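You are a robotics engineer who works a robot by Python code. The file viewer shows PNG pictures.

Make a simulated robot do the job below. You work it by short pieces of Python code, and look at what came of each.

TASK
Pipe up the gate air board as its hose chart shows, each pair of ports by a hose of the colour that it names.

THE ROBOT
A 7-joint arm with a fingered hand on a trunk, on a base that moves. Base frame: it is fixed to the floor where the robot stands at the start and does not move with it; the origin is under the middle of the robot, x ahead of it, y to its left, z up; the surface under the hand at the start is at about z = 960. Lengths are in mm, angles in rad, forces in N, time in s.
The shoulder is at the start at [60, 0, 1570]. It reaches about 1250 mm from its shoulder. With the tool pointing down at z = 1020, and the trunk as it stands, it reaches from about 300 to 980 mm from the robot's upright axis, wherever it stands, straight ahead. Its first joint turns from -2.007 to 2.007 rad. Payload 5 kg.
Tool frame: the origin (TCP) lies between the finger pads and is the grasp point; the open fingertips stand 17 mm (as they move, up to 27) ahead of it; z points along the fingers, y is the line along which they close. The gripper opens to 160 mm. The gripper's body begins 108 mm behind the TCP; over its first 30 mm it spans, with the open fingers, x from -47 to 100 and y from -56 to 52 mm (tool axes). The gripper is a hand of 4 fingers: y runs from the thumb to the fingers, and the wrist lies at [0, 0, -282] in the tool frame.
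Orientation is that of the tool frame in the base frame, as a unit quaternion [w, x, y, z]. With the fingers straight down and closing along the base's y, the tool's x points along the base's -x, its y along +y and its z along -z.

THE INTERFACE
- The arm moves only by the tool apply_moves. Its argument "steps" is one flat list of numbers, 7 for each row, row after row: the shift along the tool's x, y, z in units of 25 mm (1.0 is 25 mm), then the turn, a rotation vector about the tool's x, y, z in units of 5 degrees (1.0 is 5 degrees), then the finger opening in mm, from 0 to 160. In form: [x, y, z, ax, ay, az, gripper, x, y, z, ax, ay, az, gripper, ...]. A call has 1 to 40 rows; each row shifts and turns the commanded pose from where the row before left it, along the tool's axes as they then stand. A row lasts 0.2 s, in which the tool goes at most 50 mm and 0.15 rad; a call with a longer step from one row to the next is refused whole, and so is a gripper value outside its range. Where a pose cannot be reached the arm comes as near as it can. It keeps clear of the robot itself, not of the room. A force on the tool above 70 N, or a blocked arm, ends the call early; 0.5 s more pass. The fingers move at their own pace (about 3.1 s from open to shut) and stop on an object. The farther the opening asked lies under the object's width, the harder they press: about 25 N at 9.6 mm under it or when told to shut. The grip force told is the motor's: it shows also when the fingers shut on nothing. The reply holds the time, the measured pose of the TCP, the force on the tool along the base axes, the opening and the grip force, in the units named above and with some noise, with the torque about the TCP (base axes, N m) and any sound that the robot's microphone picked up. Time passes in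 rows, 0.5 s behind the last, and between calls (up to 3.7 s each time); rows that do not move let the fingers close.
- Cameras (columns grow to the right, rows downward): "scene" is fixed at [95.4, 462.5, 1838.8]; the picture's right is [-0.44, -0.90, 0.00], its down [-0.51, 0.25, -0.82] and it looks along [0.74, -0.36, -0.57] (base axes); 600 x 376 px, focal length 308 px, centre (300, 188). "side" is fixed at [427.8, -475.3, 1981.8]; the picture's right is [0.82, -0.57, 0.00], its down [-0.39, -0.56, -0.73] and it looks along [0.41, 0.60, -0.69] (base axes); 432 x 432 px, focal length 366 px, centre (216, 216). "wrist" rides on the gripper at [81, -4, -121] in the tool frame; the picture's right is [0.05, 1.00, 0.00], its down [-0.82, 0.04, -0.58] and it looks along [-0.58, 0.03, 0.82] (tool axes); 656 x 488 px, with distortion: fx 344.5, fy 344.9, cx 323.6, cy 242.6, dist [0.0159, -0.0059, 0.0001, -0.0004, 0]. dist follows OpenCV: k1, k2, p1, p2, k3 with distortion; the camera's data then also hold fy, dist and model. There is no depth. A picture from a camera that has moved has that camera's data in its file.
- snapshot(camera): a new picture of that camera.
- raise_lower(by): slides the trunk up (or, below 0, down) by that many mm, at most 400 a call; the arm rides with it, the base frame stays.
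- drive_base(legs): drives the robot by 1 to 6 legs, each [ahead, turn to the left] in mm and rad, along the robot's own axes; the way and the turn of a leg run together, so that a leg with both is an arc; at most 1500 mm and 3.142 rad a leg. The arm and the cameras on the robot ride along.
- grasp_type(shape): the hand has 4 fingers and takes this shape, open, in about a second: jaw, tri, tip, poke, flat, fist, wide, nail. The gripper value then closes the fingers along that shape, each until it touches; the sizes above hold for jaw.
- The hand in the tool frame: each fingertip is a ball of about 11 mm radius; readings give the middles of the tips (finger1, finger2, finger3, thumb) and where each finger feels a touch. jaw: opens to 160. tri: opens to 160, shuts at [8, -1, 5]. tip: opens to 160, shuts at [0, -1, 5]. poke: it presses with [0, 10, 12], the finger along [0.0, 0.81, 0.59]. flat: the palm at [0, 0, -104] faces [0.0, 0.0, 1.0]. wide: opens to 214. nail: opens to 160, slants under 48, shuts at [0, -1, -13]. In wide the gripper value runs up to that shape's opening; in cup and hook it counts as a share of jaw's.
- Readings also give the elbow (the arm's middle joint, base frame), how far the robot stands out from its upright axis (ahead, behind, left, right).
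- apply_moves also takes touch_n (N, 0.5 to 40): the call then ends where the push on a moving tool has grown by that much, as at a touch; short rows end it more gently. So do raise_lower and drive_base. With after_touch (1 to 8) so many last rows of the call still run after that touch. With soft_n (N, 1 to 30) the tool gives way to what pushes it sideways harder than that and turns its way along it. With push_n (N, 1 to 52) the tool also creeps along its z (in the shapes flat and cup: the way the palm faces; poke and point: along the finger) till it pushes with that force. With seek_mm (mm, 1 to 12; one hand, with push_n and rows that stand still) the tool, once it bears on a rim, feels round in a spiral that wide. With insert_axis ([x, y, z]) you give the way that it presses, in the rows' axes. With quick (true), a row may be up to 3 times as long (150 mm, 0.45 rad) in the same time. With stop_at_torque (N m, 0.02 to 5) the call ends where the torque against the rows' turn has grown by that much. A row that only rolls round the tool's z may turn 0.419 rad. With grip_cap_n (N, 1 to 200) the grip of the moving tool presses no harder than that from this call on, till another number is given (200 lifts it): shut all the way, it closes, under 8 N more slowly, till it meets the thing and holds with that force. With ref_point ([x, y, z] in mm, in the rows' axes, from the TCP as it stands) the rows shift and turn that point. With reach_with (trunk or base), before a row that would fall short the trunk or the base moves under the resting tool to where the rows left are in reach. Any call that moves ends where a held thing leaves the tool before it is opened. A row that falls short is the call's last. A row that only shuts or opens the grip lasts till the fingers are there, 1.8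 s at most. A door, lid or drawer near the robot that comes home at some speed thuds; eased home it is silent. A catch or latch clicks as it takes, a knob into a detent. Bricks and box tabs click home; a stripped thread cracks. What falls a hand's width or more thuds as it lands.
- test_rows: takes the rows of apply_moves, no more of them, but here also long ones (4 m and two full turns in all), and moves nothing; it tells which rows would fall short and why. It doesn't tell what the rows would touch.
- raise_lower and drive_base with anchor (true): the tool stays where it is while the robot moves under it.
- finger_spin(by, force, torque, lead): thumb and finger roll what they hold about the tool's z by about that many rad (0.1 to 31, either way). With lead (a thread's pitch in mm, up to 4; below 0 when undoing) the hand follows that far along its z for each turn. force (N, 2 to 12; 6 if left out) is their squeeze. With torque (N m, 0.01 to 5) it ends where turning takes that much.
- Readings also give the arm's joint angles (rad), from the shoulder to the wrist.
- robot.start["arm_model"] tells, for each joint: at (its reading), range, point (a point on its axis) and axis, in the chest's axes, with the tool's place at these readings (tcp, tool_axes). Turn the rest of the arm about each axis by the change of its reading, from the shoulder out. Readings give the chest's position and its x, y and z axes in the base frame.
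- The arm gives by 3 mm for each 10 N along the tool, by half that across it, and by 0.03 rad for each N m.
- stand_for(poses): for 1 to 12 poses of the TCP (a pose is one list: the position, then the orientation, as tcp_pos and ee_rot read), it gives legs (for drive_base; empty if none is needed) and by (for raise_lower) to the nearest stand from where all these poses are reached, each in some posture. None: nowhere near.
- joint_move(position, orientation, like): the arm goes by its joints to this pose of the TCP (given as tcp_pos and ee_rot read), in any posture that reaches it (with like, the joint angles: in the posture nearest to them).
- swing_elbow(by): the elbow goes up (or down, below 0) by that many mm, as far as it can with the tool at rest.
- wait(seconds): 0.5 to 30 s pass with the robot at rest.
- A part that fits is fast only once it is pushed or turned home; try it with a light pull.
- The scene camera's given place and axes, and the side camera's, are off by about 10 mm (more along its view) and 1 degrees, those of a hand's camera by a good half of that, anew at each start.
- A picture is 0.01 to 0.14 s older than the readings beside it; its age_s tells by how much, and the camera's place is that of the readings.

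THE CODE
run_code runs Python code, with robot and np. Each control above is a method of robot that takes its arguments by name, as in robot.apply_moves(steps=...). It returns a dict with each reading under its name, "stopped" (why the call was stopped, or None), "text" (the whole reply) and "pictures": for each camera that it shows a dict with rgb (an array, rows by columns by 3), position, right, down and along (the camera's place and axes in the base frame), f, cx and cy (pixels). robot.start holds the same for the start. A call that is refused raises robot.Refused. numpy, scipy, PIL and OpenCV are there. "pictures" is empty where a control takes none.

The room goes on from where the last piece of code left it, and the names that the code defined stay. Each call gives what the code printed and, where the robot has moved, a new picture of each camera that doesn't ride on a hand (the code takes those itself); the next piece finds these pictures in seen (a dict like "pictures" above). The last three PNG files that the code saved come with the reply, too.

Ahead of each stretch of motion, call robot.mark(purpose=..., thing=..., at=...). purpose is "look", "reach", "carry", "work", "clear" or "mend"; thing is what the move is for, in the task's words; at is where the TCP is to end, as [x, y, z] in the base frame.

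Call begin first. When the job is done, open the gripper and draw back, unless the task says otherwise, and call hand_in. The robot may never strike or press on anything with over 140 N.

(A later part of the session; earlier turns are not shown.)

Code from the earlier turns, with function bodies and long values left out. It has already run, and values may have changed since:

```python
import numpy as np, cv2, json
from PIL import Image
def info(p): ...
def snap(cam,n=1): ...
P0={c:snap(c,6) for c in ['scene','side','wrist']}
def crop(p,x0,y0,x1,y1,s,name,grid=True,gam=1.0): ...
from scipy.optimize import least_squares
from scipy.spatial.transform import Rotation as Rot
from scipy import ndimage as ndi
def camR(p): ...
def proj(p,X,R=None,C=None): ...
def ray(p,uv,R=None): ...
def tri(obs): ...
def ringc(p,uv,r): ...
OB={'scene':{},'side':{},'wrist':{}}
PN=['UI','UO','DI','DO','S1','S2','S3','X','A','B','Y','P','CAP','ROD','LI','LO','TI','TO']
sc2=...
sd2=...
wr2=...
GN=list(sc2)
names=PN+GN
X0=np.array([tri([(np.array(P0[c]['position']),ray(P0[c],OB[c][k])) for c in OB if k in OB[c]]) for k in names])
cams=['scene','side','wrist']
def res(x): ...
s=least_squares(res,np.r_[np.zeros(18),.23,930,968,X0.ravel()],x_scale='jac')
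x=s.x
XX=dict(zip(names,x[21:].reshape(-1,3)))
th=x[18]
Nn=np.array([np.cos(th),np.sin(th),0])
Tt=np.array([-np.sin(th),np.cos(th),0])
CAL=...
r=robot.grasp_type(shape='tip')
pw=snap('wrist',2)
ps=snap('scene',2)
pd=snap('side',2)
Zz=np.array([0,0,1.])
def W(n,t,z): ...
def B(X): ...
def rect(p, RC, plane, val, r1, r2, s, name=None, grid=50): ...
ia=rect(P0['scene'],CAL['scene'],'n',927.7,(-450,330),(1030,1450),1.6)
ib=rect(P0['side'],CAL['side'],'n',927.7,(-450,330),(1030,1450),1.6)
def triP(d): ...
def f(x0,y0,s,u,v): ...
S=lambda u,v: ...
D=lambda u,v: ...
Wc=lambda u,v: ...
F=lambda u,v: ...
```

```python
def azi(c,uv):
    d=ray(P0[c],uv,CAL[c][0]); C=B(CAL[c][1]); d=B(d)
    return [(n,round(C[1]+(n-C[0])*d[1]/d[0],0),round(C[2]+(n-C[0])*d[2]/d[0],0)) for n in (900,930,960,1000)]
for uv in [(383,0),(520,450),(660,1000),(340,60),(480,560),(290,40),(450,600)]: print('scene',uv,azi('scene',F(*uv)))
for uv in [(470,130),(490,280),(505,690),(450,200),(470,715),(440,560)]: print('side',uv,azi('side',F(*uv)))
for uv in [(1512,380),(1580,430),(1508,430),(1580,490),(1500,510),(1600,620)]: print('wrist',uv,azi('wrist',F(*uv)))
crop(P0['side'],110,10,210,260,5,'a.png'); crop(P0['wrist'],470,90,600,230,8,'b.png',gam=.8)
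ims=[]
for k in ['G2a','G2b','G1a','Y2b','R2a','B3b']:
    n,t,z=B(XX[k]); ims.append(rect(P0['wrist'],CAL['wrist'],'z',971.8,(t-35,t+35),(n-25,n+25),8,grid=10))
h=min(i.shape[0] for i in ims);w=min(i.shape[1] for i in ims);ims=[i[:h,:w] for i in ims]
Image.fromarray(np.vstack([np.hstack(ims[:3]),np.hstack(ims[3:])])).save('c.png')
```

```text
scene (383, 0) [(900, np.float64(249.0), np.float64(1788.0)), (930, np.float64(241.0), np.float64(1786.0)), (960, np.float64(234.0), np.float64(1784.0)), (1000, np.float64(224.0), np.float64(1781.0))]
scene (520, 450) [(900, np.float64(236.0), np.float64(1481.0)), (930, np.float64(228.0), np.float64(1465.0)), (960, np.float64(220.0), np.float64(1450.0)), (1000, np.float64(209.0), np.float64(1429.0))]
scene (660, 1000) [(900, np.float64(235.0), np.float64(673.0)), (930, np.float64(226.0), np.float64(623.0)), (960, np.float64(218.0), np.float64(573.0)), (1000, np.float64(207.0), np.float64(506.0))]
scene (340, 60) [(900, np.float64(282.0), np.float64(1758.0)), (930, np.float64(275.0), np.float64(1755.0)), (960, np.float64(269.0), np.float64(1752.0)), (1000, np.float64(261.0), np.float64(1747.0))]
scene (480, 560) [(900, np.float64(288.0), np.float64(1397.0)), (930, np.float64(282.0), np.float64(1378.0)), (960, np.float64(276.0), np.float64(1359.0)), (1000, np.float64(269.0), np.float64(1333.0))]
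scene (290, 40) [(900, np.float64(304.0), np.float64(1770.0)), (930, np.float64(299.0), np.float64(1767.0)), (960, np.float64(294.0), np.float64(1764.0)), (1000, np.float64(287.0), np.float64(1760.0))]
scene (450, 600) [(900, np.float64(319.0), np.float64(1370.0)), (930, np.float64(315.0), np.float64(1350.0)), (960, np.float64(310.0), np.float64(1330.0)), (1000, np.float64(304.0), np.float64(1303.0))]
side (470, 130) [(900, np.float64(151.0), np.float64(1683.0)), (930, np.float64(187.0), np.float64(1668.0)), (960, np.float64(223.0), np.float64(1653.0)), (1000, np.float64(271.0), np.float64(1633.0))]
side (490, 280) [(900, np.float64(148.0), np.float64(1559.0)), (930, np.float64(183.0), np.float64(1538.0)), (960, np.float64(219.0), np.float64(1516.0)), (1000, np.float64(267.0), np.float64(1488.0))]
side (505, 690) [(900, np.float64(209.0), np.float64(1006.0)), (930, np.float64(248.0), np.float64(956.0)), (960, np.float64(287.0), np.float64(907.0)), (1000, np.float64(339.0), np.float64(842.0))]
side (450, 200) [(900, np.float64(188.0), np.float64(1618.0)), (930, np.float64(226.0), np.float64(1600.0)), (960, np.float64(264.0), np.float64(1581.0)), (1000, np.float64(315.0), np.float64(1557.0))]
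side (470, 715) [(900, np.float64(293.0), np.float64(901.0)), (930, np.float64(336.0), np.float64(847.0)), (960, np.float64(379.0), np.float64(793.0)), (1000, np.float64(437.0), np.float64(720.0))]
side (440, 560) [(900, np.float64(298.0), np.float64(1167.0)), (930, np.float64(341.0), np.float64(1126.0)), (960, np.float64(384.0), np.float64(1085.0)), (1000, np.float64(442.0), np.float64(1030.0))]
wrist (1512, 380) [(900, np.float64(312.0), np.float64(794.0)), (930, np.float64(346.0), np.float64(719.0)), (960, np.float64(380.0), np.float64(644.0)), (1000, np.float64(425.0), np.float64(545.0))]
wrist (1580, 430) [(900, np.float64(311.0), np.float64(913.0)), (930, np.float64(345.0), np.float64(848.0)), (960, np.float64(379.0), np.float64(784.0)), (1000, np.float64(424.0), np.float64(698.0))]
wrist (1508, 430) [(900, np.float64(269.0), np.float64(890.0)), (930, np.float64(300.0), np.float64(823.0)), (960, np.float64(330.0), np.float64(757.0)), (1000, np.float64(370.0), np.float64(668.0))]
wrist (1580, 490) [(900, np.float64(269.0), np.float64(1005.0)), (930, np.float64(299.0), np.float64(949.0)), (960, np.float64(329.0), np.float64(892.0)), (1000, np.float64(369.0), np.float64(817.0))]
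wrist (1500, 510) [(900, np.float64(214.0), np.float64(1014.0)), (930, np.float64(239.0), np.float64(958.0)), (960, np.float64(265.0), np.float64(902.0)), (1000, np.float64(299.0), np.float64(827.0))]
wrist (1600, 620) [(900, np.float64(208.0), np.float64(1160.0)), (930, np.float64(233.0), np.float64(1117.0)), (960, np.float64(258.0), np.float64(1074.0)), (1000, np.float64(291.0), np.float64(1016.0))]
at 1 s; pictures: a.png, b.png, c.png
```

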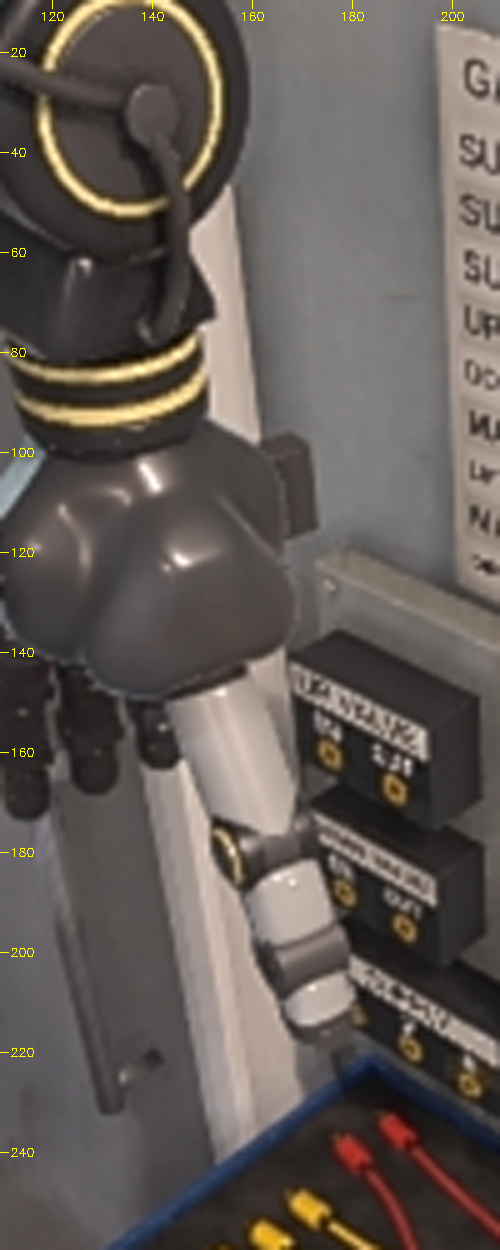

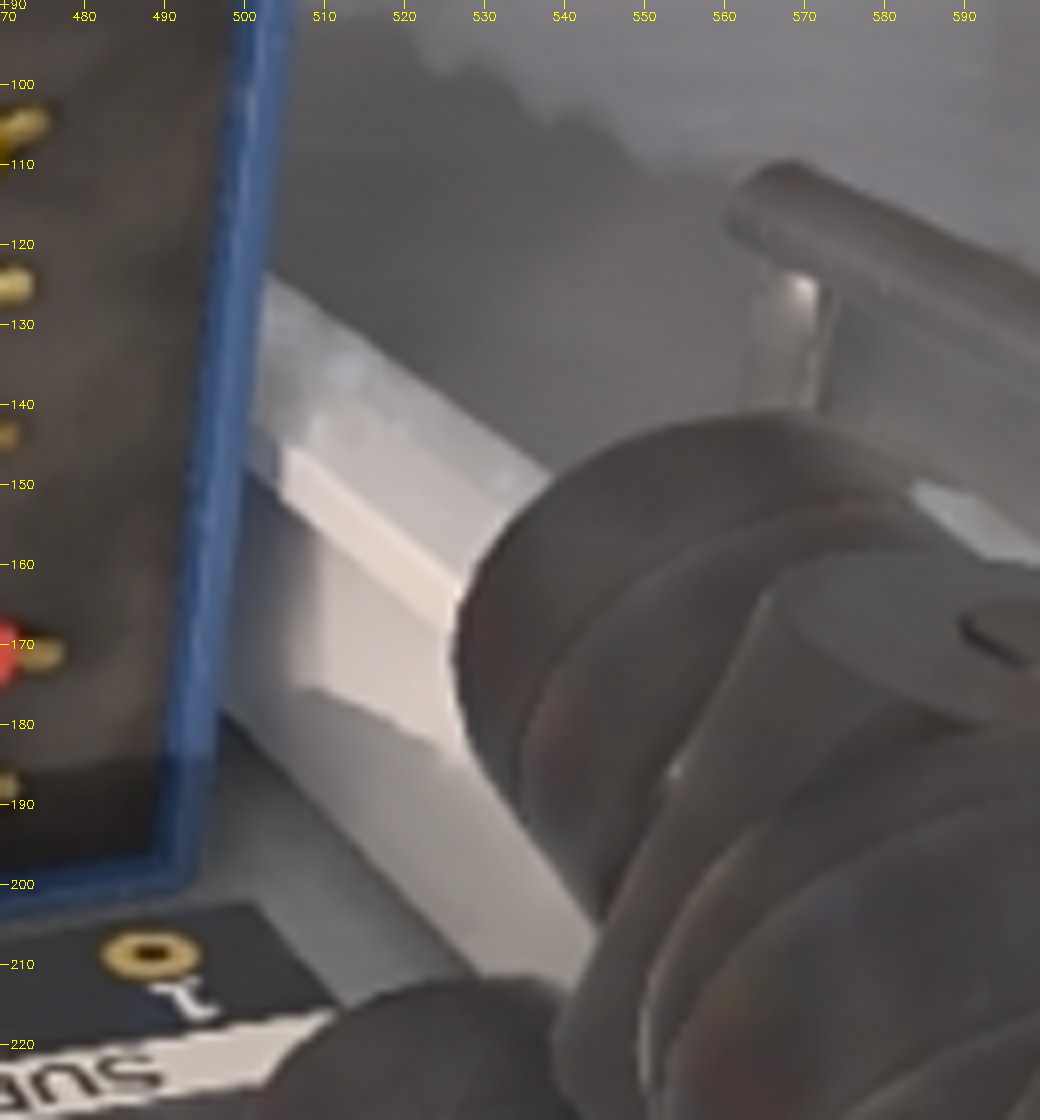

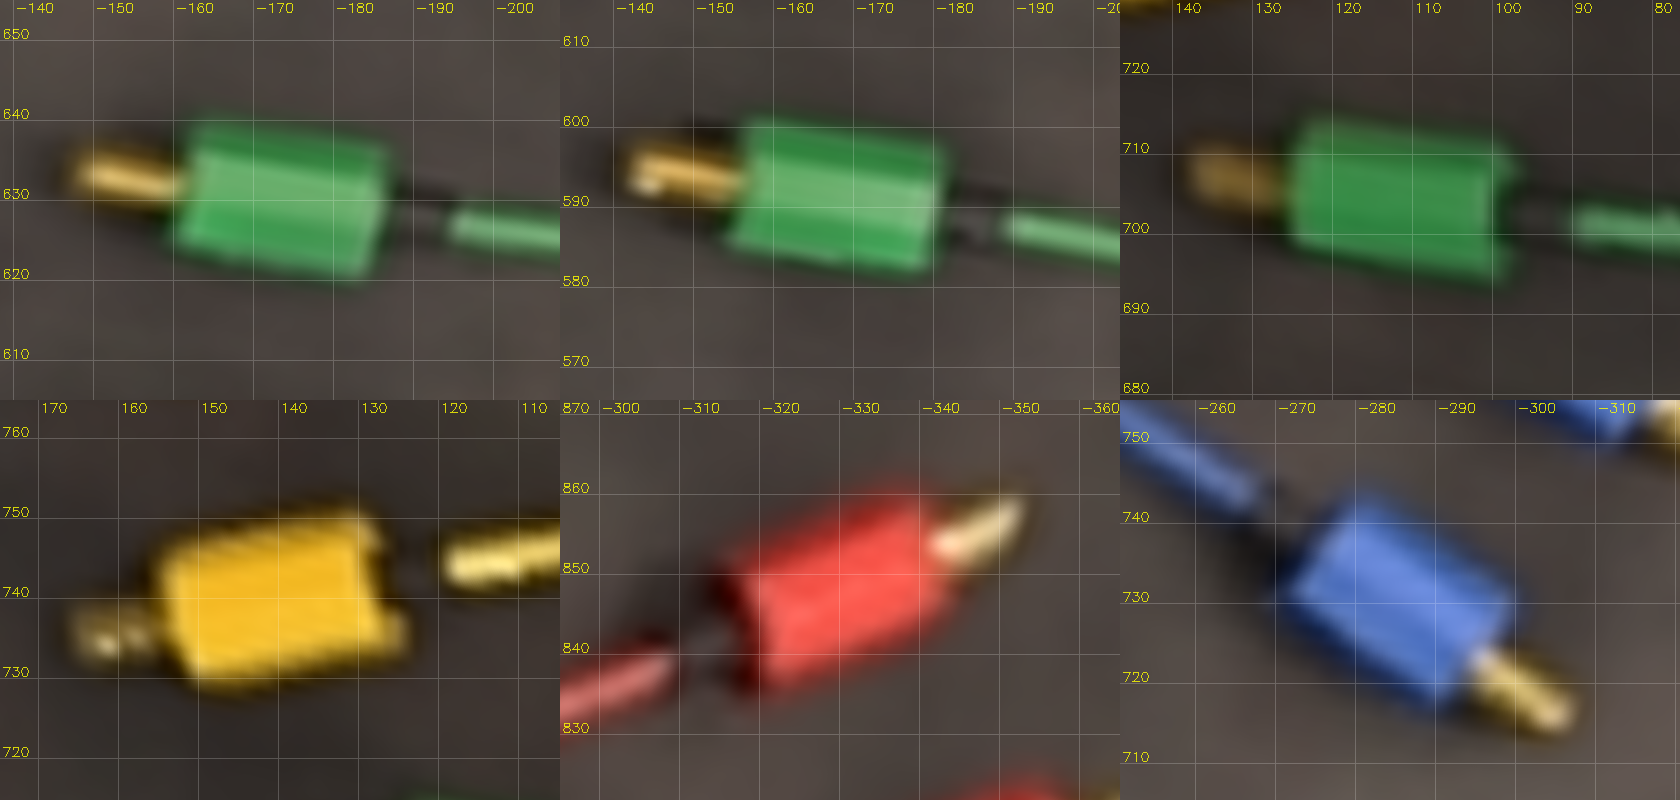

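```python
def az(c,uv,ns=(800,850,900,950,1000)):
    d=B(ray(P0[c],uv,CAL[c][0])); C=B(CAL[c][1])
    return [(n,int(C[1]+(n-C[0])*d[1]/d[0]),int(C[2]+(n-C[0])*d[2]/d[0])) for n in ns]
g=lambda u,v:f(470,90,8,u,v)
for nm,uv in [('junction',g(222,712)),('junction',g(480,975)),('side/chamfer',g(285,500)),('side/chamfer',g(450,630)),('chamfer/front',g(292,447)),('chamfer/front',g(455,580)),('front/left',g(270,275)),('front/left',g(550,470))]: print('wrist',nm,az('wrist',uv))
g=lambda u,v:f(110,10,5,u,v)
for nm,uv in [('junction',g(235,190)),('junction',g(262,430)),('side/chamfer',g(205,790)),('side/chamfer',g(262,1135)),('chamfer/front',g(240,1140)),('front/left',g(148,770)),('front/left',g(215,1160))]: print('side',nm,az('side',uv))
crop(P0['scene'],90,0,240,376,4,'a.png'); crop(snap('side',3),120,150,200,260,10,'b.png')
```

```text
wrist junction [(800, 115, 1224), (850, 155, 1136), (900, 195, 1047), (950, 235, 959), (1000, 275, 871)]
wrist junction [(800, 116, 1313), (850, 156, 1243), (900, 196, 1173), (950, 236, 1103), (1000, 276, 1033)]
wrist side/chamfer [(800, 158, 1146), (850, 206, 1043), (900, 255, 939), (950, 303, 835), (1000, 352, 732)]
wrist side/chamfer [(800, 160, 1209), (850, 209, 1118), (900, 257, 1027), (950, 306, 935), (1000, 355, 844)]
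wrist chamfer/front [(800, 169, 1123), (850, 220, 1015), (900, 270, 906), (950, 321, 798), (1000, 371, 690)]
wrist chamfer/front [(800, 169, 1191), (850, 220, 1096), (900, 270, 1001), (950, 321, 907), (1000, 371, 812)]
wrist front/left [(800, 202, 1031), (850, 260, 905), (900, 317, 778), (950, 374, 651), (1000, 432, 525)]
wrist front/left [(800, 203, 1154), (850, 261, 1052), (900, 318, 949), (950, 376, 847), (1000, 433, 745)]
side junction [(800, 31, 1724), (850, 91, 1698), (900, 151, 1672), (950, 212, 1646), (1000, 272, 1619)]
side junction [(800, 32, 1622), (850, 92, 1586), (900, 152, 1550), (950, 212, 1513), (1000, 273, 1477)]
side side/chamfer [(800, 116, 1388), (850, 185, 1328), (900, 254, 1268), (950, 322, 1208), (1000, 391, 1148)]
side side/chamfer [(800, 115, 1112), (850, 184, 1024), (900, 252, 936), (950, 321, 849), (1000, 390, 761)]
side chamfer/front [(800, 140, 1090), (850, 212, 1000), (900, 283, 910), (950, 354, 820), (1000, 425, 730)]
side front/left [(800, 167, 1378), (850, 241, 1317), (900, 314, 1256), (950, 388, 1195), (1000, 462, 1134)]
side front/left [(800, 174, 1046), (850, 248, 952), (900, 323, 857), (950, 398, 763), (1000, 472, 668)]
at 1 s; pictures: a.png, b.png
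```

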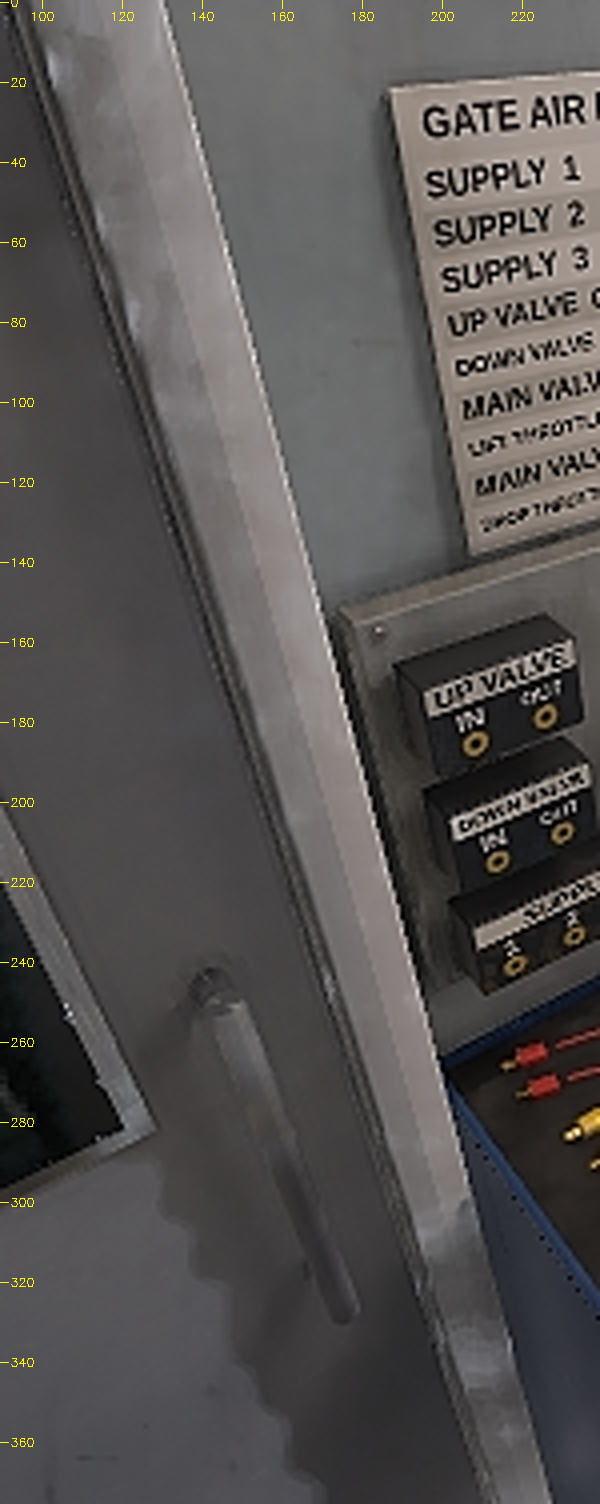

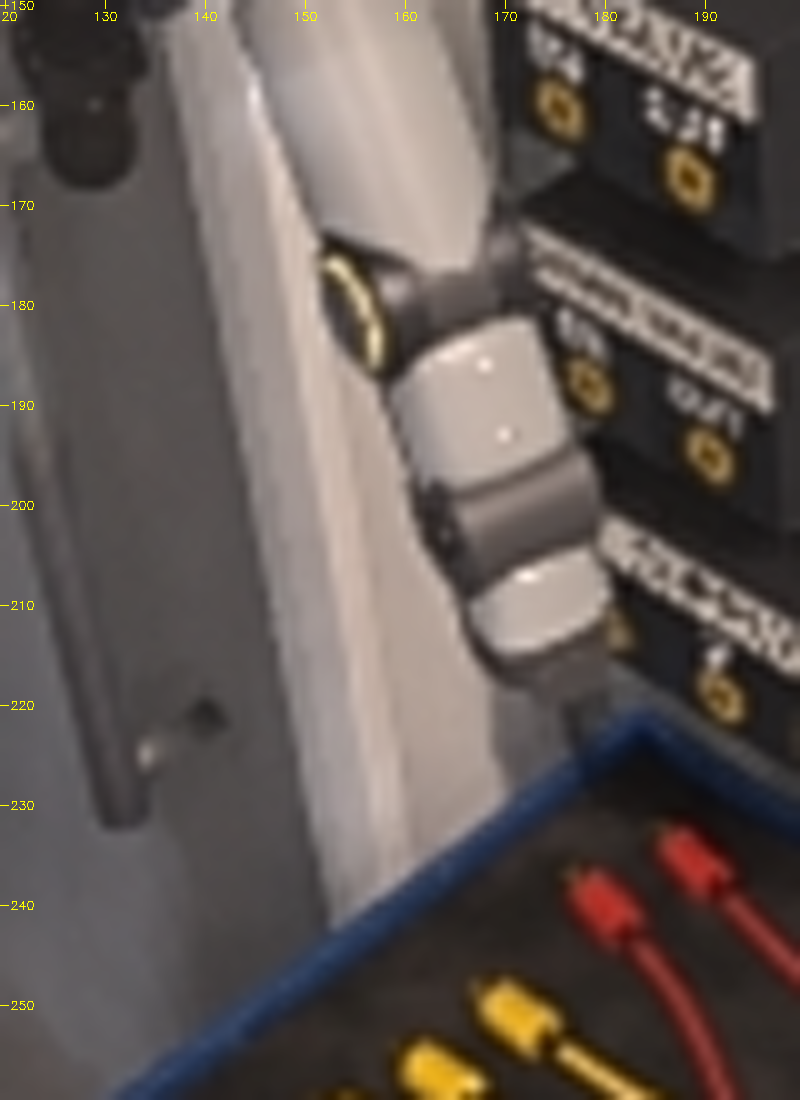

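```python
def q2R(q): return Rot.from_quat([q[1],q[2],q[3],q[0]]).as_matrix()
def R2q(R): q=Rot.from_matrix(R).as_quat(); return [q[3],q[0],q[1],q[2]]
def rv(v): return Rot.from_rotvec(v).as_matrix()
rad=np.deg2rad; deg=np.rad2deg
def head(phi): return np.cos(rad(phi))*Nn+np.sin(rad(phi))*Tt
def toolR(phi,a,s=-1,rho=0):
    u=head(phi); a=rad(a)
    z=u*np.cos(a)-Zz*np.sin(a); x=s*(u*np.sin(a)+Zz*np.cos(a)); y=np.cross(z,x)
    R=np.c_[x,y,z]; ax=np.cross(y,Zz)
    return rv(ax*rad(rho))@R
def caps(a,b,r,r2=None):
    a=np.array(a,float);b=np.array(b,float); n=max(2,int(np.linalg.norm(b-a)/6)); r2=r if r2 is None else r2
    return [np.r_[a+(b-a)*k,r+(r2-r)*k] for k in np.linspace(0,1,n)]
def hand(w):
    h=w/2+11; H={}
    H['f2']=caps((0,h,6),(0,h+3,-26),11,12)+caps((0,h+3,-26),(0,h*.45+28,-56),12,14)+caps((0,h*.45+28,-56),(0,36,-108),14)
    H['th']=caps((0,-h-2,4),(0,-h-5,-26),11,13)+caps((0,-h-5,-26),(0,-h*.45-32,-56),13,15)+caps((0,-h*.45-32,-56),(0,-38,-108),15)
    for nm,x in (('f1',29.5),('f3',-29.6)): H[nm]=caps((x,117.5,-9),(x,98,-34),11,12.5)+caps((x,98,-34),(x,36,-108),12.5,14)
    H['body']=[np.array([x,y,z,22.]) for x in(-28,0,28) for y in(-35,-12,12,35) for z in(-126,-145)]
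    H['cam']=[np.array([87,-4,-128,19.])]+caps((50,0,-125),(80,0,-125),7)+caps((45,0,-165),(90,0,-152),4)
    H['wrist']=caps((0,0,-165),(0,0,-205),36)+caps((0,0,-235),(0,0,-282),50,58)
    return {k:np.array(v) for k,v in H.items()}
ZT=963.5; NP=927.7
BOX={'UP':(NP,975,70,187,1310,1384),'DOWN':(NP,975,70,187,1199,1273),'SUP':(NP,975,20,188,1090,1163),'MAIN':(NP,975,-181,-3,1161,1293),
 'CAPb':(NP,975,-121,-84,1334,1380),'RODb':(NP,975,-322,-285,1334,1380),'CYL':(932,968,-285,-121,1340,1375),'rod':(943,957,-390,-322,1350,1364),'LIFT':(NP,975,-382,-244,1199,1273),'DROP':(NP,975,-382,-244,1089,1162),
 'board':(972,1000,-415,208,1065,1424),'wall':(998,1100,-1500,1500,0,2500),'frame':(882,1000,244,325,0,2200),'door':(915,1000,325,1200,0,2200),
 'rimB':(985,998,-450,228,900,ZT+8),'rimF':(541,550,-450,228,900,ZT+8),'rimL':(541,998,216,228,900,ZT+8),'rimR':(541,998,-450,-438,900,ZT+8),'tray':(541,998,-450,228,100,ZT)}
DONE=[]
def sdbox(P,b):
    lo=np.array(b[0::2]);hi=np.array(b[1::2]); q=np.maximum(lo-P,P-hi)
    return np.linalg.norm(np.maximum(q,0),axis=1)+np.minimum(q.max(1),0)
def clear(p,R,w=16,skip=(),top=4):
    out=[]; bx=dict(BOX)
    for k in DONE:
        n,t,z=B(XX[k]); bx['plug'+k]=(NP-34,NP,t-8,t+8,z-8,z+8)
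    for nm,S_ in hand(w).items():
        P=B(S_[:,:3]@R.T+p)
        for k,b in bx.items():
            if (nm,k) in skip or k in skip: continue
            out.append((round(float((sdbox(P,b)-S_[:,3]).min()),1),nm,k))
    out.sort(); return out[:top]
def drawhand(pic,RC,p,R,w,s=3):
    im=cv2.resize(pic['rgb'],None,fx=s,fy=s,interpolation=cv2.INTER_CUBIC)
    for nm,S_ in hand(w).items():
        X=S_[:,:3]@R.T+p; uv=proj(pic,X,*RC); d=(X-RC[1])@RC[0][:,2]
        for (u,v),dd,r_ in list(zip(uv,d,S_[:,3]))[::3]:
            cv2.circle(im,(int((u+.5)*s),int((v+.5)*s)),int(r_*pic['f']/dd*s),(0,255,0),1)
    return im
p0=np.array(r['tcp_pos']);R0=q2R(r['ee_rot'])
Image.fromarray(drawhand(ps,CAL['scene'],p0,R0,158,5)[0:800,1400:2200]).save('a.png')
Image.fromarray(drawhand(pd,CAL['side'],p0,R0,158,5)[0:1200,200:1100]).save('b.png')
G=np.array([0,-1,5.])
SK=(('f2','tray'),('th','tray'))
def pickpose(c,phi,a,s,rho,back=5,w=30):
    R=toolR(phi,a,s,rho); g=c-head(phi)*back; p=g-R@G
    h=w/2+11; low=min((R@np.array([0,h,6]))[2],(R@np.array([0,-h-2,4]))[2])
    p[2]=ZT+11-low; return p,R
for k,phis in [('B2b',(90,75,65,55,45)),('B2a',(65,55,45,35)),('R1b',(79,65,55,45)),('R1a',(65,55,45,35))]:
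    for phi in phis:
        best=[]
        for a in (42,46,50,55,60,65):
            for rho in (0,2,4,6,8):
                p,R=pickpose(XX[k],phi,a,-1,rho,0); c=clear(p,R,30,SK+(('f1','tray'),),2); cf=clear(p,R,30,SK,60)
                ft=[x for x in cf if x[1:]==('f1','tray')][0][0]
                if ft>3: best.append((c[0][0],a,rho,ft,c))
        print(k,phi,max(best))
```

```text
B2b 90 (-50.3, 65, 2, 4.4, [(-50.3, 'wrist', 'LIFT'), (-15.6, 'wrist', 'DROP')])
B2b 75 (-11.5, 42, 8, 7.2, [(-11.5, 'wrist', 'DROP'), (-8.9, 'body', 'DROP')])
B2b 65 (2.0, 55, 4, 3.9, [(2.0, 'body', 'DROP'), (13.1, 'wrist', 'LIFT')])
B2b 55 (18.4, 65, 2, 4.4, [(18.4, 'body', 'MAIN'), (19.1, 'body', 'DROP')])
B2b 45 (28.2, 60, 4, 6.7, [(28.2, 'body', 'DROP'), (28.9, 'body', 'MAIN')])
B2a 65 (-20.4, 46, 6, 4.1, [(-20.4, 'wrist', 'DROP'), (-13.7, 'body', 'board')])
B2a 55 (-9.7, 42, 8, 7.2, [(-9.7, 'body', 'DROP'), (0.2, 'wrist', 'DROP')])
B2a 45 (3.4, 55, 4, 3.9, [(3.4, 'th', 'rimB'), (4.6, 'body', 'board')])
B2a 35 (7.3, 42, 8, 7.2, [(7.3, 'th', 'rimB'), (9.9, 'body', 'DROP')])
R1b 79 (-27.3, 42, 8, 7.2, [(-27.3, 'wrist', 'MAIN'), (-24.9, 'body', 'SUP')])
R1b 65 (-13.3, 42, 8, 7.2, [(-13.3, 'body', 'SUP'), (18.8, 'cam', 'tray')])
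R1b 55 (0.6, 42, 8, 7.2, [(0.6, 'body', 'SUP'), (5.0, 'f1', 'rimL')])
R1b 45 (2.2, 50, 8, 11.3, [(2.2, 'body', 'SUP'), (3.3, 'f1', 'rimL')])
R1a 65 (-28.1, 42, 8, 7.2, [(-28.1, 'body', 'SUP'), (-19.4, 'wrist', 'SUP')])
R1a 55 (-24.9, 42, 8, 7.2, [(-24.9, 'body', 'SUP'), (1.0, 'wrist', 'SUP')])
R1a 45 (-15.5, 42, 8, 7.2, [(-15.5, 'body', 'SUP'), (-3.5, 'f3', 'frame')])
R1a 35 (-16.2, 42, 8, 7.5, [(-16.2, 'f3', 'frame'), (-5.7, 'body', 'SUP')])
at 1 s; pictures: a.png, b.png
```

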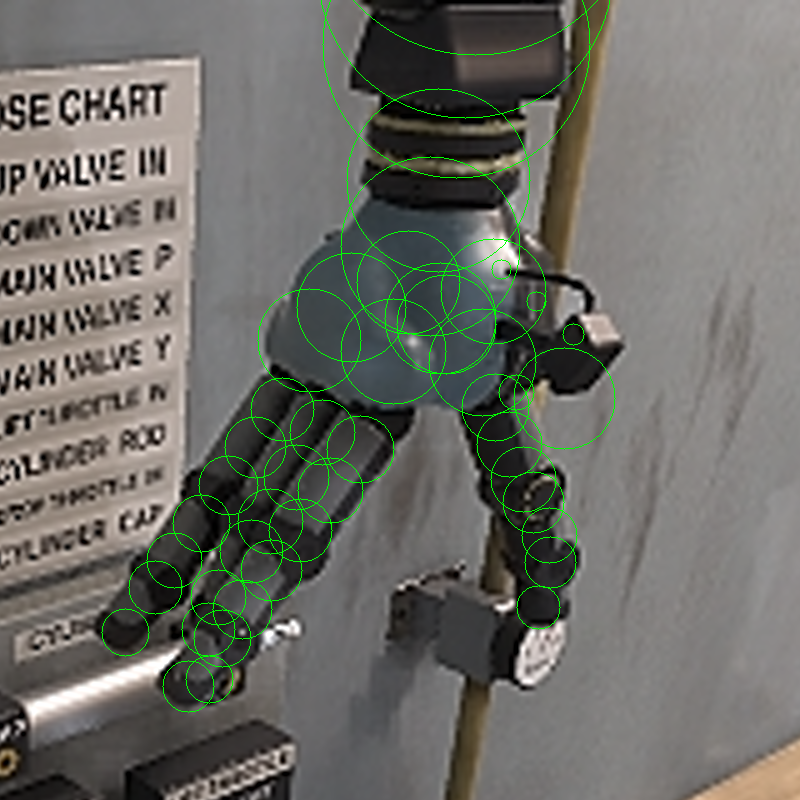

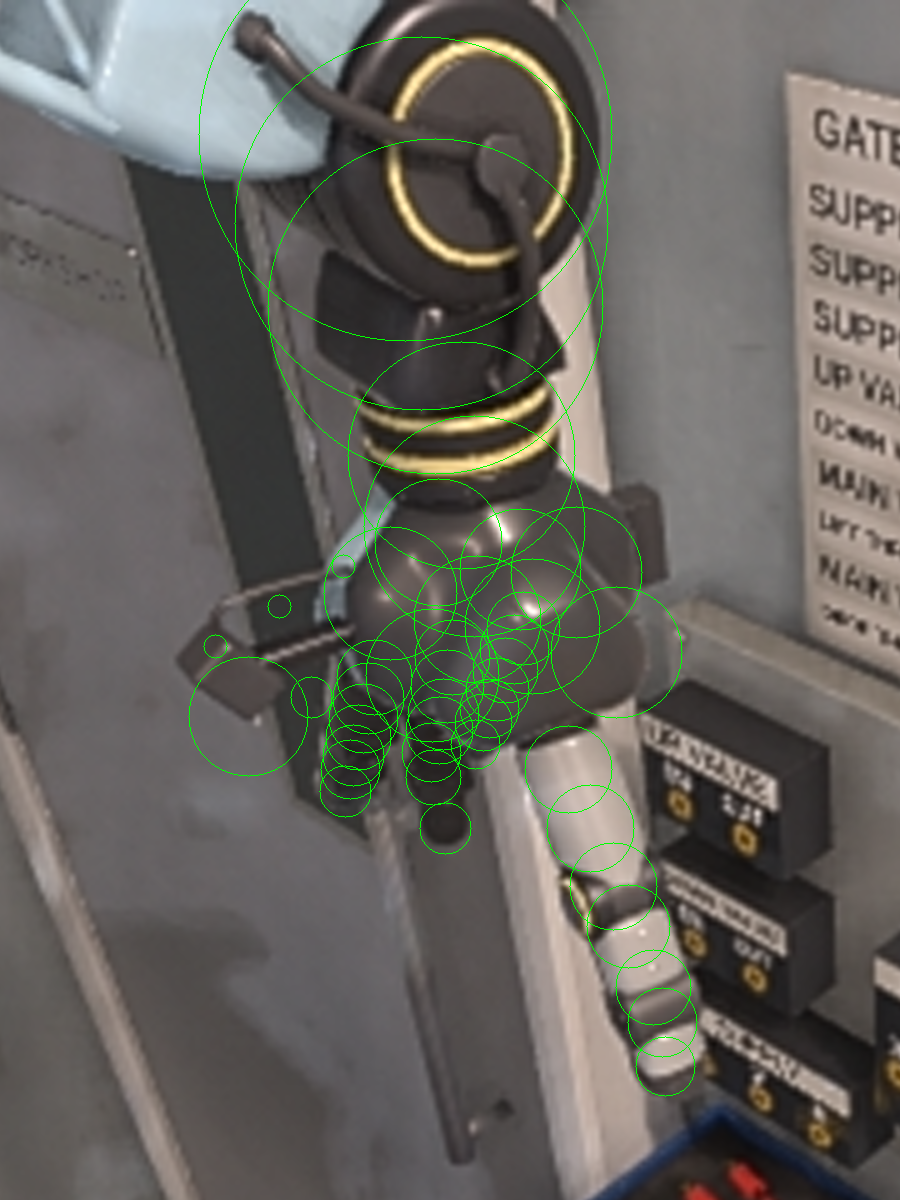

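```python
_hand=hand
from functools import lru_cache
@lru_cache(None)
def hand(w):
    H=_hand(w); H['cam']=np.array([np.array([92,-4,-136,19.])]+caps((50,0,-132),(80,0,-132),7)+caps((45,0,-168),(95,0,-160),4)); return H
def inspose(k,a,s,rho,depth=18,yaw=0):
    R=toolR(yaw,a,s,rho); g=XX[k]-head(yaw)*depth; return g-R@G,R
PAIRS=[('S3','P'),('S2','DI'),('S1','UI'),('DO','Y'),('X','UO'),('TI','B'),('A','LI'),('TO','CAP'),('LO','ROD')]
order=[k for p in PAIRS for k in p]
def ranges(v,ok):
    out=[];st=None
    for x,o in zip(list(v)+[None],list(ok)+[False]):
        if o and st is None: st=x
        if not o and st is not None: out.append((int(st),int(pv))); st=None
        pv=x
    return out
rh=np.arange(-70,111,5)
for i,k in enumerate(order):
    DONE=order[:i]; line=k+': '
    for s,a in [(-1,38),(-1,45),(-1,52),(-1,60),(1,33)]:
        c=[]
        for ro in rh:
            cc=[x for x in clear(*inspose(k,a,s,ro),18,top=12) if not(x[1] in('f2','th') and x[0]>5)]
            c.append(cc[0][0])
        line+=f' s{s} a{a} {ranges(rh,np.array(c)>2.5)}'
    print(line)
DONE=[]
```

```text
S3:  s-1 a38 [(-70, -30), (20, 25), (70, 95)] s-1 a45 [(-70, -30), (20, 25), (75, 90)] s-1 a52 [(-70, -35), (25, 25), (75, 90)] s-1 a60 [(-70, -45), (75, 85)] s1 a33 [(-70, 10), (55, 80)]
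P:  s-1 a38 [(-70, -50), (-15, 20)] s-1 a45 [(-70, -50), (-15, 15)] s-1 a52 [(-70, -50), (-10, 10)] s-1 a60 [(-70, -55), (-10, 0)] s1 a33 [(-70, 110)]
S2:  s-1 a38 [(-70, 25), (95, 110)] s-1 a45 [(-70, 20), (100, 110)] s-1 a52 [(-70, 20), (100, 105)] s-1 a60 [(-45, 5), (15, 20)] s1 a33 [(-70, 110)]
DI:  s-1 a38 [] s-1 a45 [] s-1 a52 [] s-1 a60 [] s1 a33 [(-65, -65), (-45, 100)]
S1:  s-1 a38 [] s-1 a45 [] s-1 a52 [] s-1 a60 [] s1 a33 [(-70, -45), (-5, 0), (20, 45), (85, 90)]
UI:  s-1 a38 [(60, 110)] s-1 a45 [(60, 110)] s-1 a52 [(55, 110)] s-1 a60 [(55, 110)] s1 a33 [(-70, 100)]
DO:  s-1 a38 [(-45, 25), (95, 110)] s-1 a45 [(-30, 20), (100, 110)] s-1 a52 [(-25, 5), (100, 110)] s-1 a60 [(-20, -20), (100, 110)] s1 a33 [(-45, -45), (20, 55)]
Y:  s-1 a38 [(-70, -45), (40, 110)] s-1 a45 [(-70, -45), (40, 110)] s-1 a52 [(-70, -50), (45, 55), (65, 110)] s-1 a60 [(-60, -60), (45, 55), (65, 70), (85, 105)] s1 a33 [(-70, 110)]
X:  s-1 a38 [(25, 110)] s-1 a45 [(30, 105)] s-1 a52 [(30, 100)] s-1 a60 [(30, 55)] s1 a33 [(-70, -30), (-5, 110)]
UO:  s-1 a38 [(-45, 110)] s-1 a45 [(-35, 110)] s-1 a52 [(-25, 110)] s-1 a60 [(-20, 0), (20, 110)] s1 a33 [(-70, 110)]
TI:  s-1 a38 [(-70, 5), (30, 50)] s-1 a45 [(-70, 5), (30, 45)] s-1 a52 [(-70, 0), (30, 45)] s-1 a60 [(-70, -5), (35, 35)] s1 a33 [(-70, 30), (95, 110)]
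B:  s-1 a38 [(-70, -65), (-15, -15), (20, 40), (85, 110)] s-1 a45 [(-70, -70), (25, 40)] s-1 a52 [(25, 45)] s-1 a60 [(30, 40)] s1 a33 [(-70, -70), (-45, 110)]
A:  s-1 a38 [(-40, 20), (60, 75), (110, 110)] s-1 a45 [(-40, 15), (75, 75)] s-1 a52 [(-40, 15)] s-1 a60 [(-35, 15)] s1 a33 [(-70, -60), (-25, 0), (20, 40), (75, 110)]
LI:  s-1 a38 [(-70, -50), (25, 70), (100, 110)] s-1 a45 [(-70, -55), (30, 55), (100, 110)] s-1 a52 [(-70, -65), (30, 50), (105, 110)] s-1 a60 [(30, 50), (105, 110)] s1 a33 [(-70, 110)]
TO:  s-1 a38 [(-70, 25), (100, 110)] s-1 a45 [(-70, 5), (20, 20), (100, 110)] s-1 a52 [(-70, -70), (-30, 0), (105, 110)] s-1 a60 [(-25, -20), (105, 110)] s1 a33 [(-70, 80)]
CAP:  s-1 a38 [(-40, 110)] s-1 a45 [(-35, 110)] s-1 a52 [(-35, 110)] s-1 a60 [(-35, 110)] s1 a33 [(-65, 110)]
LO:  s-1 a38 [(-40, 45), (70, 110)] s-1 a45 [(-40, 5), (20, 45), (75, 110)] s-1 a52 [(-30, 0), (25, 45), (75, 110)] s-1 a60 [(-25, -20), (25, 45), (75, 110)] s1 a33 [(-70, 110)]
ROD:  s-1 a38 [(-70, 110)] s-1 a45 [(-65, -25), (5, 110)] s-1 a52 [(-65, -45), (-35, -25), (5, 110)] s-1 a60 [(-65, -40), (-30, -30), (10, 110)] s1 a33 [(-70, 110)]
at 1 s; pictures: none, as the robot has not moved
```

```python
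from scipy.spatial.transform import Slerp
from scipy.interpolate import PchipInterpolator
ST={'r':r,'w':160.}
def cur():
    r=ST['r']; return np.array(r['tcp_pos'],float),q2R(r['ee_rot'])
def path(way,vmax=42,wmax=.13,start=None,ease=True):
    """way: list of (p,R,w); corners are rounded; returns the poses of each row"""
    p,R=start or cur(); pts=[(p,R,ST['w'])]+list(way)
    L=[0]
    for a,b in zip(pts,pts[1:]):
        L.append(L[-1]+max(np.linalg.norm(b[0]-a[0])/vmax,Rot.from_matrix(a[1].T@b[1]).magnitude()/wmax,1e-3))
    L=np.array(L); s=np.linspace(0,L[-1],400)
    P=np.array([np.interp(s,L,[q[0][i] for q in pts]) for i in range(3)]).T
    Q=Slerp(L,Rot.from_matrix([q[1] for q in pts]))(s).as_quat()
    for i in range(1,len(Q)):
        if Q[i]@Q[i-1]<0: Q[i]*=-1
    Wd=np.interp(s,L,[q[2] for q in pts])
    if len(pts)>2:
        sg=min(.6,np.diff(L).min()*.35)/(s[1]); k=int(4*sg)+1
        def sm(A):
            E=np.vstack([2*A[0]-A[k:0:-1],A,2*A[-1]-A[-2:-k-2:-1]]); return ndi.gaussian_filter1d(E,sg,axis=0)[k:-k]
        P=sm(P);Q=sm(Q)
    T=L[-1]; n=int(np.ceil(T+(1.2 if ease and T>1.5 else 0)))
    v=np.ones(n)
    if ease and n>=4: v[0]=.45;v[-1]=.4
    if ease and n>=8: v[1]=.85;v[-2]=.8;v[0]=.45;v[-1]=.4
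    while v.sum()<T: v=np.insert(v,len(v)//2,1)
    u=np.cumsum(v)/v.sum()*T
    return [(np.array([np.interp(x,s,P[:,i]) for i in range(3)]),Rot.from_quat([np.interp(x,s,Q[:,i]) for i in range(4)]).as_matrix(),float(np.interp(x,s,Wd))) for x in u]
def rows(ps,start=None):
    p,R=start or cur(); out=[]
    for q,Q,w in ps:
        out+=list(R.T@(q-p)/25)+list(deg(Rot.from_matrix(R.T@Q).as_rotvec())/5)+[float(np.clip(w,0,160))]; p,R=q,Q
    return [float(x) for x in out]
def chk(ps,skip=SK if False else (('f2','tray'),('th','tray'))):
    o=[]
    for i,(p,R,w) in enumerate(ps): o+=[(c+(i,)) for c in clear(p,R,int(round(max(w,16)/2)*2),skip,3)]
    o.sort(); seen_=set(); out=[]
    for c in o:
        if c[1:3] not in seen_: seen_.add(c[1:3]); out.append(c)
    return out[:4]
def show(r):
    p=np.array(r['tcp_pos'])
    print('t',r['time'],'stop',r['stopped'],'ntz',B(p).round(1),'F',B(np.array(r['ft_force'])).round(1),'M',r['wrist_torque'],'w',r['width'],'gf',r['grasp_force'],'q',r['joint angles'])
    ex=[l for l in r['text'].split('\n') if not l.startswith(('time','tcp_pos','ee_rot','ft_force','wrist_torque','width','grasp_force','shape','joint angles','elbow','trunk','robot x','stands out','chest'))]
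    print('   ',' | '.join(ex))
def run(ps,**kw):
    r=robot.apply_moves(steps=rows(ps),**kw); ST['r']=r; ST['w']=ps[-1][2]; show(r); return r
def go(way,vmax=42,wmax=.13,hold=0,test=False,**kw):
    ps=path(way,vmax,wmax); ps+=[ps[-1]]*hold
    if test:
        print(len(ps),'rows',chk(ps)); print(robot.test_rows(steps=rows(ps))['text']); return ps
    return run(ps,**kw)
def mark(purpose,thing,p): robot.mark(purpose=purpose,thing=thing,at=[float(x) for x in p])
pg,Rg=pickpose(W(907,-121,971.8),57,52,-1,7,0,36); print(B(pg),clear(pg,Rg,36,SK,6))
print('f1',B(pg+Rg@np.array([29.5,117.5,-9])))
pl=W(700,-215,1270)
go([(pl,Rg,60)],test=True)
go([(pl,Rg,60),(pg+W(-45,-25,70),Rg,36),(pg+Zz*25,Rg,36),(pg,Rg,36)],test=True);
```

```text
[ 904.89372032 -123.3026267   981.40649781] [(10.2, 'f1', 'tray'), (14.2, 'body', 'DROP'), (32.7, 'wrist', 'DROP'), (34.3, 'body', 'board'), (35.8, 'wrist', 'LIFT'), (36.2, 'th', 'DROP')]
f1 [790.27435123 -83.19282274 984.7387424 ]
12 rows [(180.1, 'th', 'LIFT', 11), (187.0, 'th', 'RODb', 11), (187.6, 'th', 'MAIN', 11), (201.0, 'th', 'CYL', 8)]
every row is in reach
fingertips at the last pose, as now bent (base frame): [[610.0, -31.0, 1274.0], [648.0, -8.0, 1276.0], [630.0, 13.0, 1311.0], [819.0, -70.0, 1256.0]]
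21 rows [(10.2, 'f1', 'tray', 20), (14.2, 'body', 'DROP', 20), (24.1, 'body', 'MAIN', 18), (30.9, 'th', 'DROP', 18)]
every row is in reach
fingertips at the last pose, as now bent (base frame): [[787.0, 108.0, 986.0], [825.0, 130.0, 988.0], [807.0, 151.0, 1022.0], [997.0, 68.0, 968.0]]
at 1 s; pictures: scene, side
```

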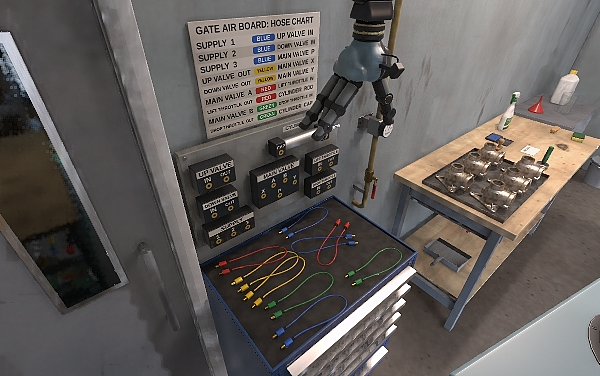

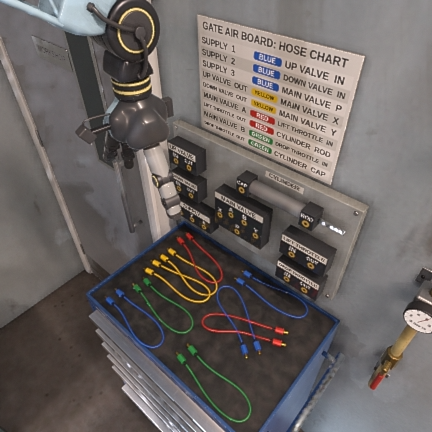

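```python
mark('reach','blue hose plug',pg)
pl=W(770,-160,1220)
go([(pl,Rg,60)],vmax=36,wmax=.11)
VW=[]
def look(n=3,name='w.png',s=2):
    p=snap('wrist',n); p['tcp']=cur(); VW.append(p)
    if name: crop(p,0,0,656,488,s,name,grid=False)
    return p
p1=look(4); print(info(p1))
```

```text
t 4.2 stop None ntz [ 771.5 -160.4 1221. ] F [0.6 0.3 0.5] M [0.0, -0.02, 0.02] w 55.6 gf 0.2 q [0.73, 1.168, 0.78, 1.634, -0.073, 0.588, -3.019]
    fingertips: [[30.1, 122.4, -13.3], [-0.1, 35.8, 6.6], [-30.6, 123.1, -13.4], [-0.4, -41.8, 3.6]] | joints allow a turn about the tool's z of: [6.283, -0.698]
{'position': [750.2, -104.7, 1265.3], 'right': [-0.953, 0.2898, 0.0877], 'down': [0.1641, 0.251, 0.9539], 'along': [0.2545, 0.9236, -0.2868], 'f': 344.5, 'cx': 323.6, 'cy': 242.6, 'fy': 344.9, 'dist': [0.0159, -0.0059, 0.0001, -0.0004, 0.0], 'model': 'radial', 'age_s': 0.043, 'tcp': (array([ 787.5,   28.5, 1221. ]), array([[-0.32999526, -0.93745761,  0.11079876],
       [-0.72208672,  0.32628169,  0.61002543],
       [-0.60802459,  0.12129919, -0.7845971 ]]))}
at 4 s; pictures: scene, side, w.png
```

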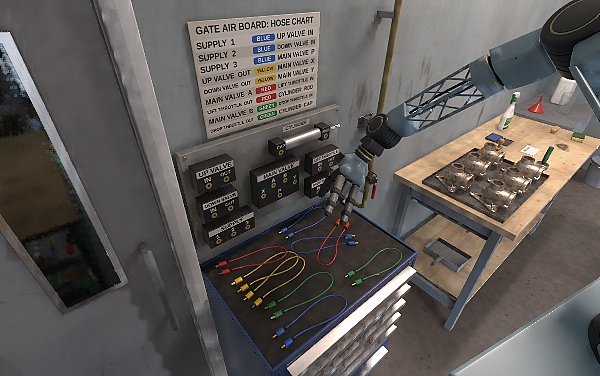

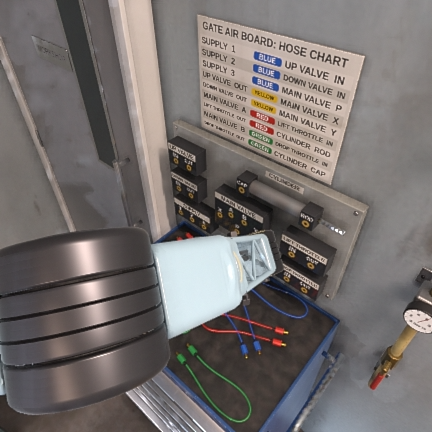

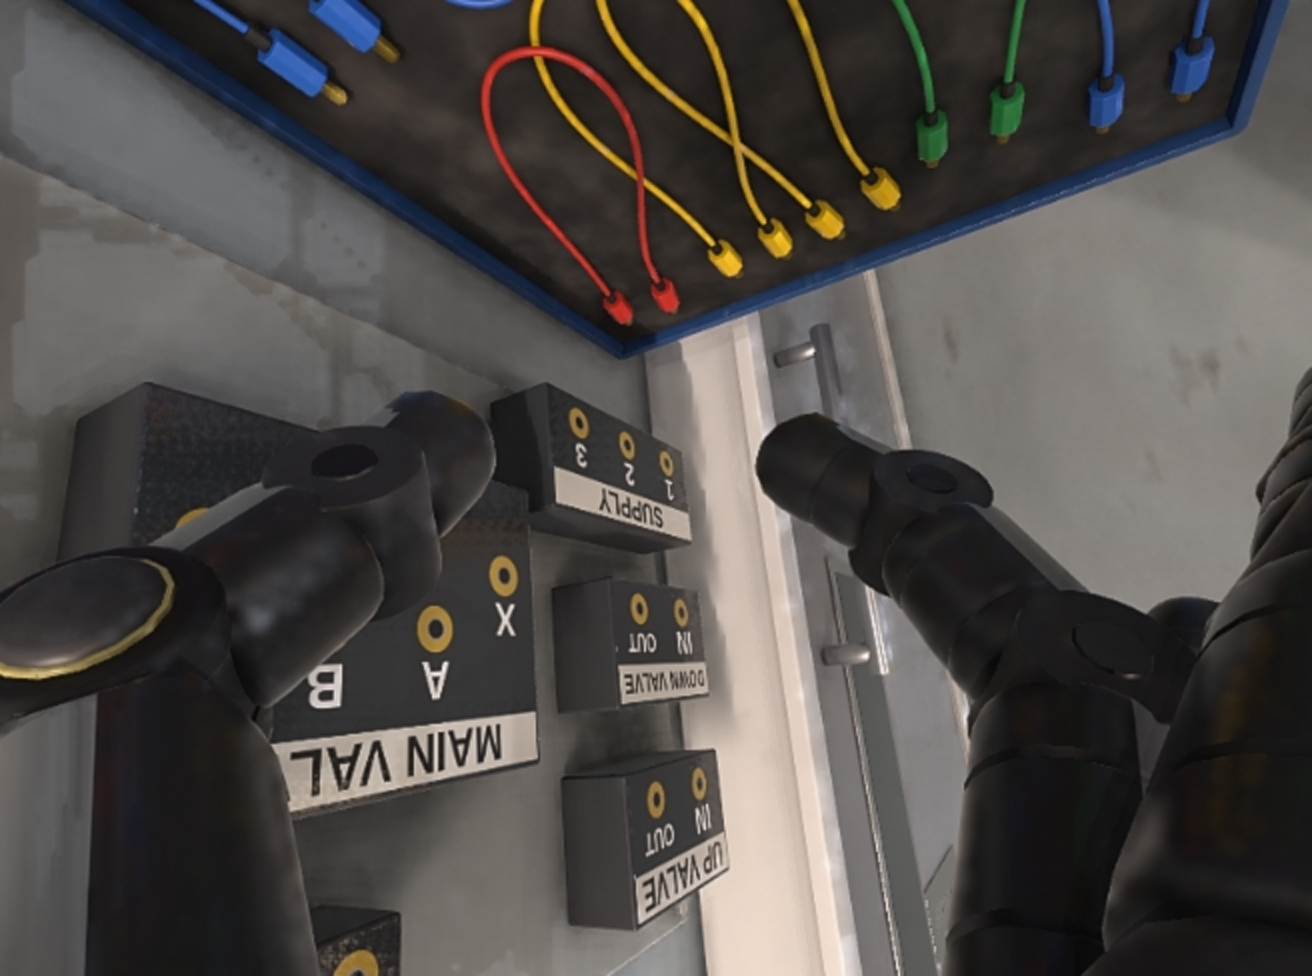

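```python
print(ST['r']['text'])
def ringfit(p,uv,rmax=None):
    a=p['rgb'].astype(np.float32); g=(a[...,0]+a[...,1])/2-a[...,2]
    u,v=uv; rr=rmax or 14
    x0,y0=int(max(0,u-rr-3)),int(max(0,v-rr-3)); sub=g[y0:int(v+rr+4),x0:int(u+rr+4)]
    if sub.size<20: return None
    S=4; big=cv2.resize(sub,None,fx=S,fy=S,interpolation=cv2.INTER_CUBIC); hi=np.percentile(big,97)
    if hi<30: return None
    m=(big>hi*.5).astype(np.uint8); cs,_=cv2.findContours(m,cv2.RETR_EXTERNAL,cv2.CHAIN_APPROX_NONE)
    cs=[c for c in cs if len(c)>30]
    if not cs: return None
    c=max(cs,key=cv2.contourArea); (cx,cy),(A,Bb),an=cv2.fitEllipse(c)
    q=c[:,0,:].astype(float)-[cx,cy]; t=rad(an); e=np.hypot((q@[np.cos(t),np.sin(t)])/(A/2),(q@[-np.sin(t),np.cos(t)])/(Bb/2))
    return np.array([x0+(cx+.5)/S-.5,y0+(cy+.5)/S-.5]),(A/S,Bb/S),float(np.std(e)*min(A,Bb)/2/S)
HE=np.zeros(6)
def wcam(p,he=None):
    he=HE if he is None else he; R=camR(p); return R@rv(he[:3]),np.array(p['position'])+R@he[3:]
Rw0=camR(P0['wrist']); HE=np.r_[Rot.from_matrix(Rw0.T@CAL['wrist'][0]).as_rotvec(),Rw0.T@(CAL['wrist'][1]-P0['wrist']['position'])]
RR=9.5
def ringpts(X,r=None): a=np.linspace(0,2*np.pi,24,endpoint=False); return X+(r or RR)*(np.outer(np.cos(a),Tt)+np.outer(np.sin(a),Zz))
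def findrings(p,verbose=True,tol=8):
    RC=wcam(p); ob={}
    for k in PN:
        if k in DONE or (XX[k]-RC[1])@RC[0][:,2]<40: continue
        e=proj(p,ringpts(XX[k]),*RC)
        if e.min()<3 or e[:,0].max()>652 or e[:,1].max()>484: continue
        c,ax,_=cv2.fitEllipse(e.astype(np.float32)); c0=proj(p,XX[k],*RC)[0]
        o=ringfit(p,c,max(ax)/2+tol*.6)
        if o is None: continue
        ok=o[2]<.22 and abs(max(o[1])/max(ax)-1)<.12 and abs(min(o[1])/min(ax)-1)<.15 and np.linalg.norm(o[0]-c)<tol
        if verbose: print(k,'ok' if ok else 'BAD',(o[0]-c).round(1),np.round(np.array(sorted(o[1]))/sorted(ax),3),round(o[2],2))
        if ok: ob[k]=o[0]-(np.array(c)-c0)
    p['ob']=ob; return ob
findrings(p1)
for k in GN:
    print(k,(proj(p1,XX[k],*wcam(p1))[0]*2+.5).round(0),end='; ')
crop(p1,90,0,220,70,10,'a.png'); crop(p1,290,20,620,180,5,'b.png')
```

```text
time: 4.2
tcp_pos: [787.5, 28.5, 1221.0]
ee_rot: [0.23, -0.531, 0.781, 0.234]
ft_force: [0.5, 0.4, 0.5]
wrist_torque: [0.0, -0.02, 0.02]
width: 55.6
grasp_force: 0.2
shape: tip
fingertips: [[30.1, 122.4, -13.3], [-0.1, 35.8, 6.6], [-30.6, 123.1, -13.4], [-0.4, -41.8, 3.6]]
joint angles: [0.73, 1.168, 0.78, 1.634, -0.073, 0.588, -3.019]
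elbow: [431.0, -291.0, 1737.8]
joints allow a turn about the tool's z of: [6.283, -0.698]
trunk travel left (down, up): [-925.0, 65.0]
robot x, y, heading: [-3.7, -0.8, 0.003]
stands out: [869.0, 310.0, 350.0, 385.0]
chest position: [1.0, 0.9, 1570.0]
chest axes: [[1.0, 0.0, -0.0001], [0.0, 1.0, -0.0003], [0.0001, 0.0003, 1.0]]
UI BAD [-0.2  0. ] [1.182 1.054] 0.07
UO ok [-0.5  0.3] [1.096 1.035] 0.07
DI BAD [-0.3 -0.2] [1.193 1.058] 0.09
DO ok [-0.6 -0.6] [1.136 1.033] 0.07
S1 BAD [-0.5 -1.4] [1.204 1.081] 0.09
S2 ok [-0.8 -1.3] [1.142 1.052] 0.07
S3 ok [-1.1 -2.3] [1.11  1.036] 0.06
X ok [-2.  -0.9] [1.055 1.026] 0.07
A ok [-2.5 -0.4] [1.027 1.019] 0.07
Y BAD [-13.1 -12.7] [0.195 0.63 ] 0.24
R1a [621. 314.]; R1b [667. 302.]; Y1a [729. 265.]; Y1b [778. 246.]; Y2a [827. 227.]; Y2b [882. 198.]; G1a [932. 146.]; G1b [1006.  120.]; B1a [1104.  112.]; B1b [1190.   77.]; B2a [301.  75.]; B2b [354.  27.]; R2a [-170. -702.]; R2b [ 946. 1016.]; B3a [ 276. -585.]; B3b [ 387. -819.]; G2a [1069. -820.]; G2b [1249. -879.];
at 4 s; pictures: a.png, b.png
```

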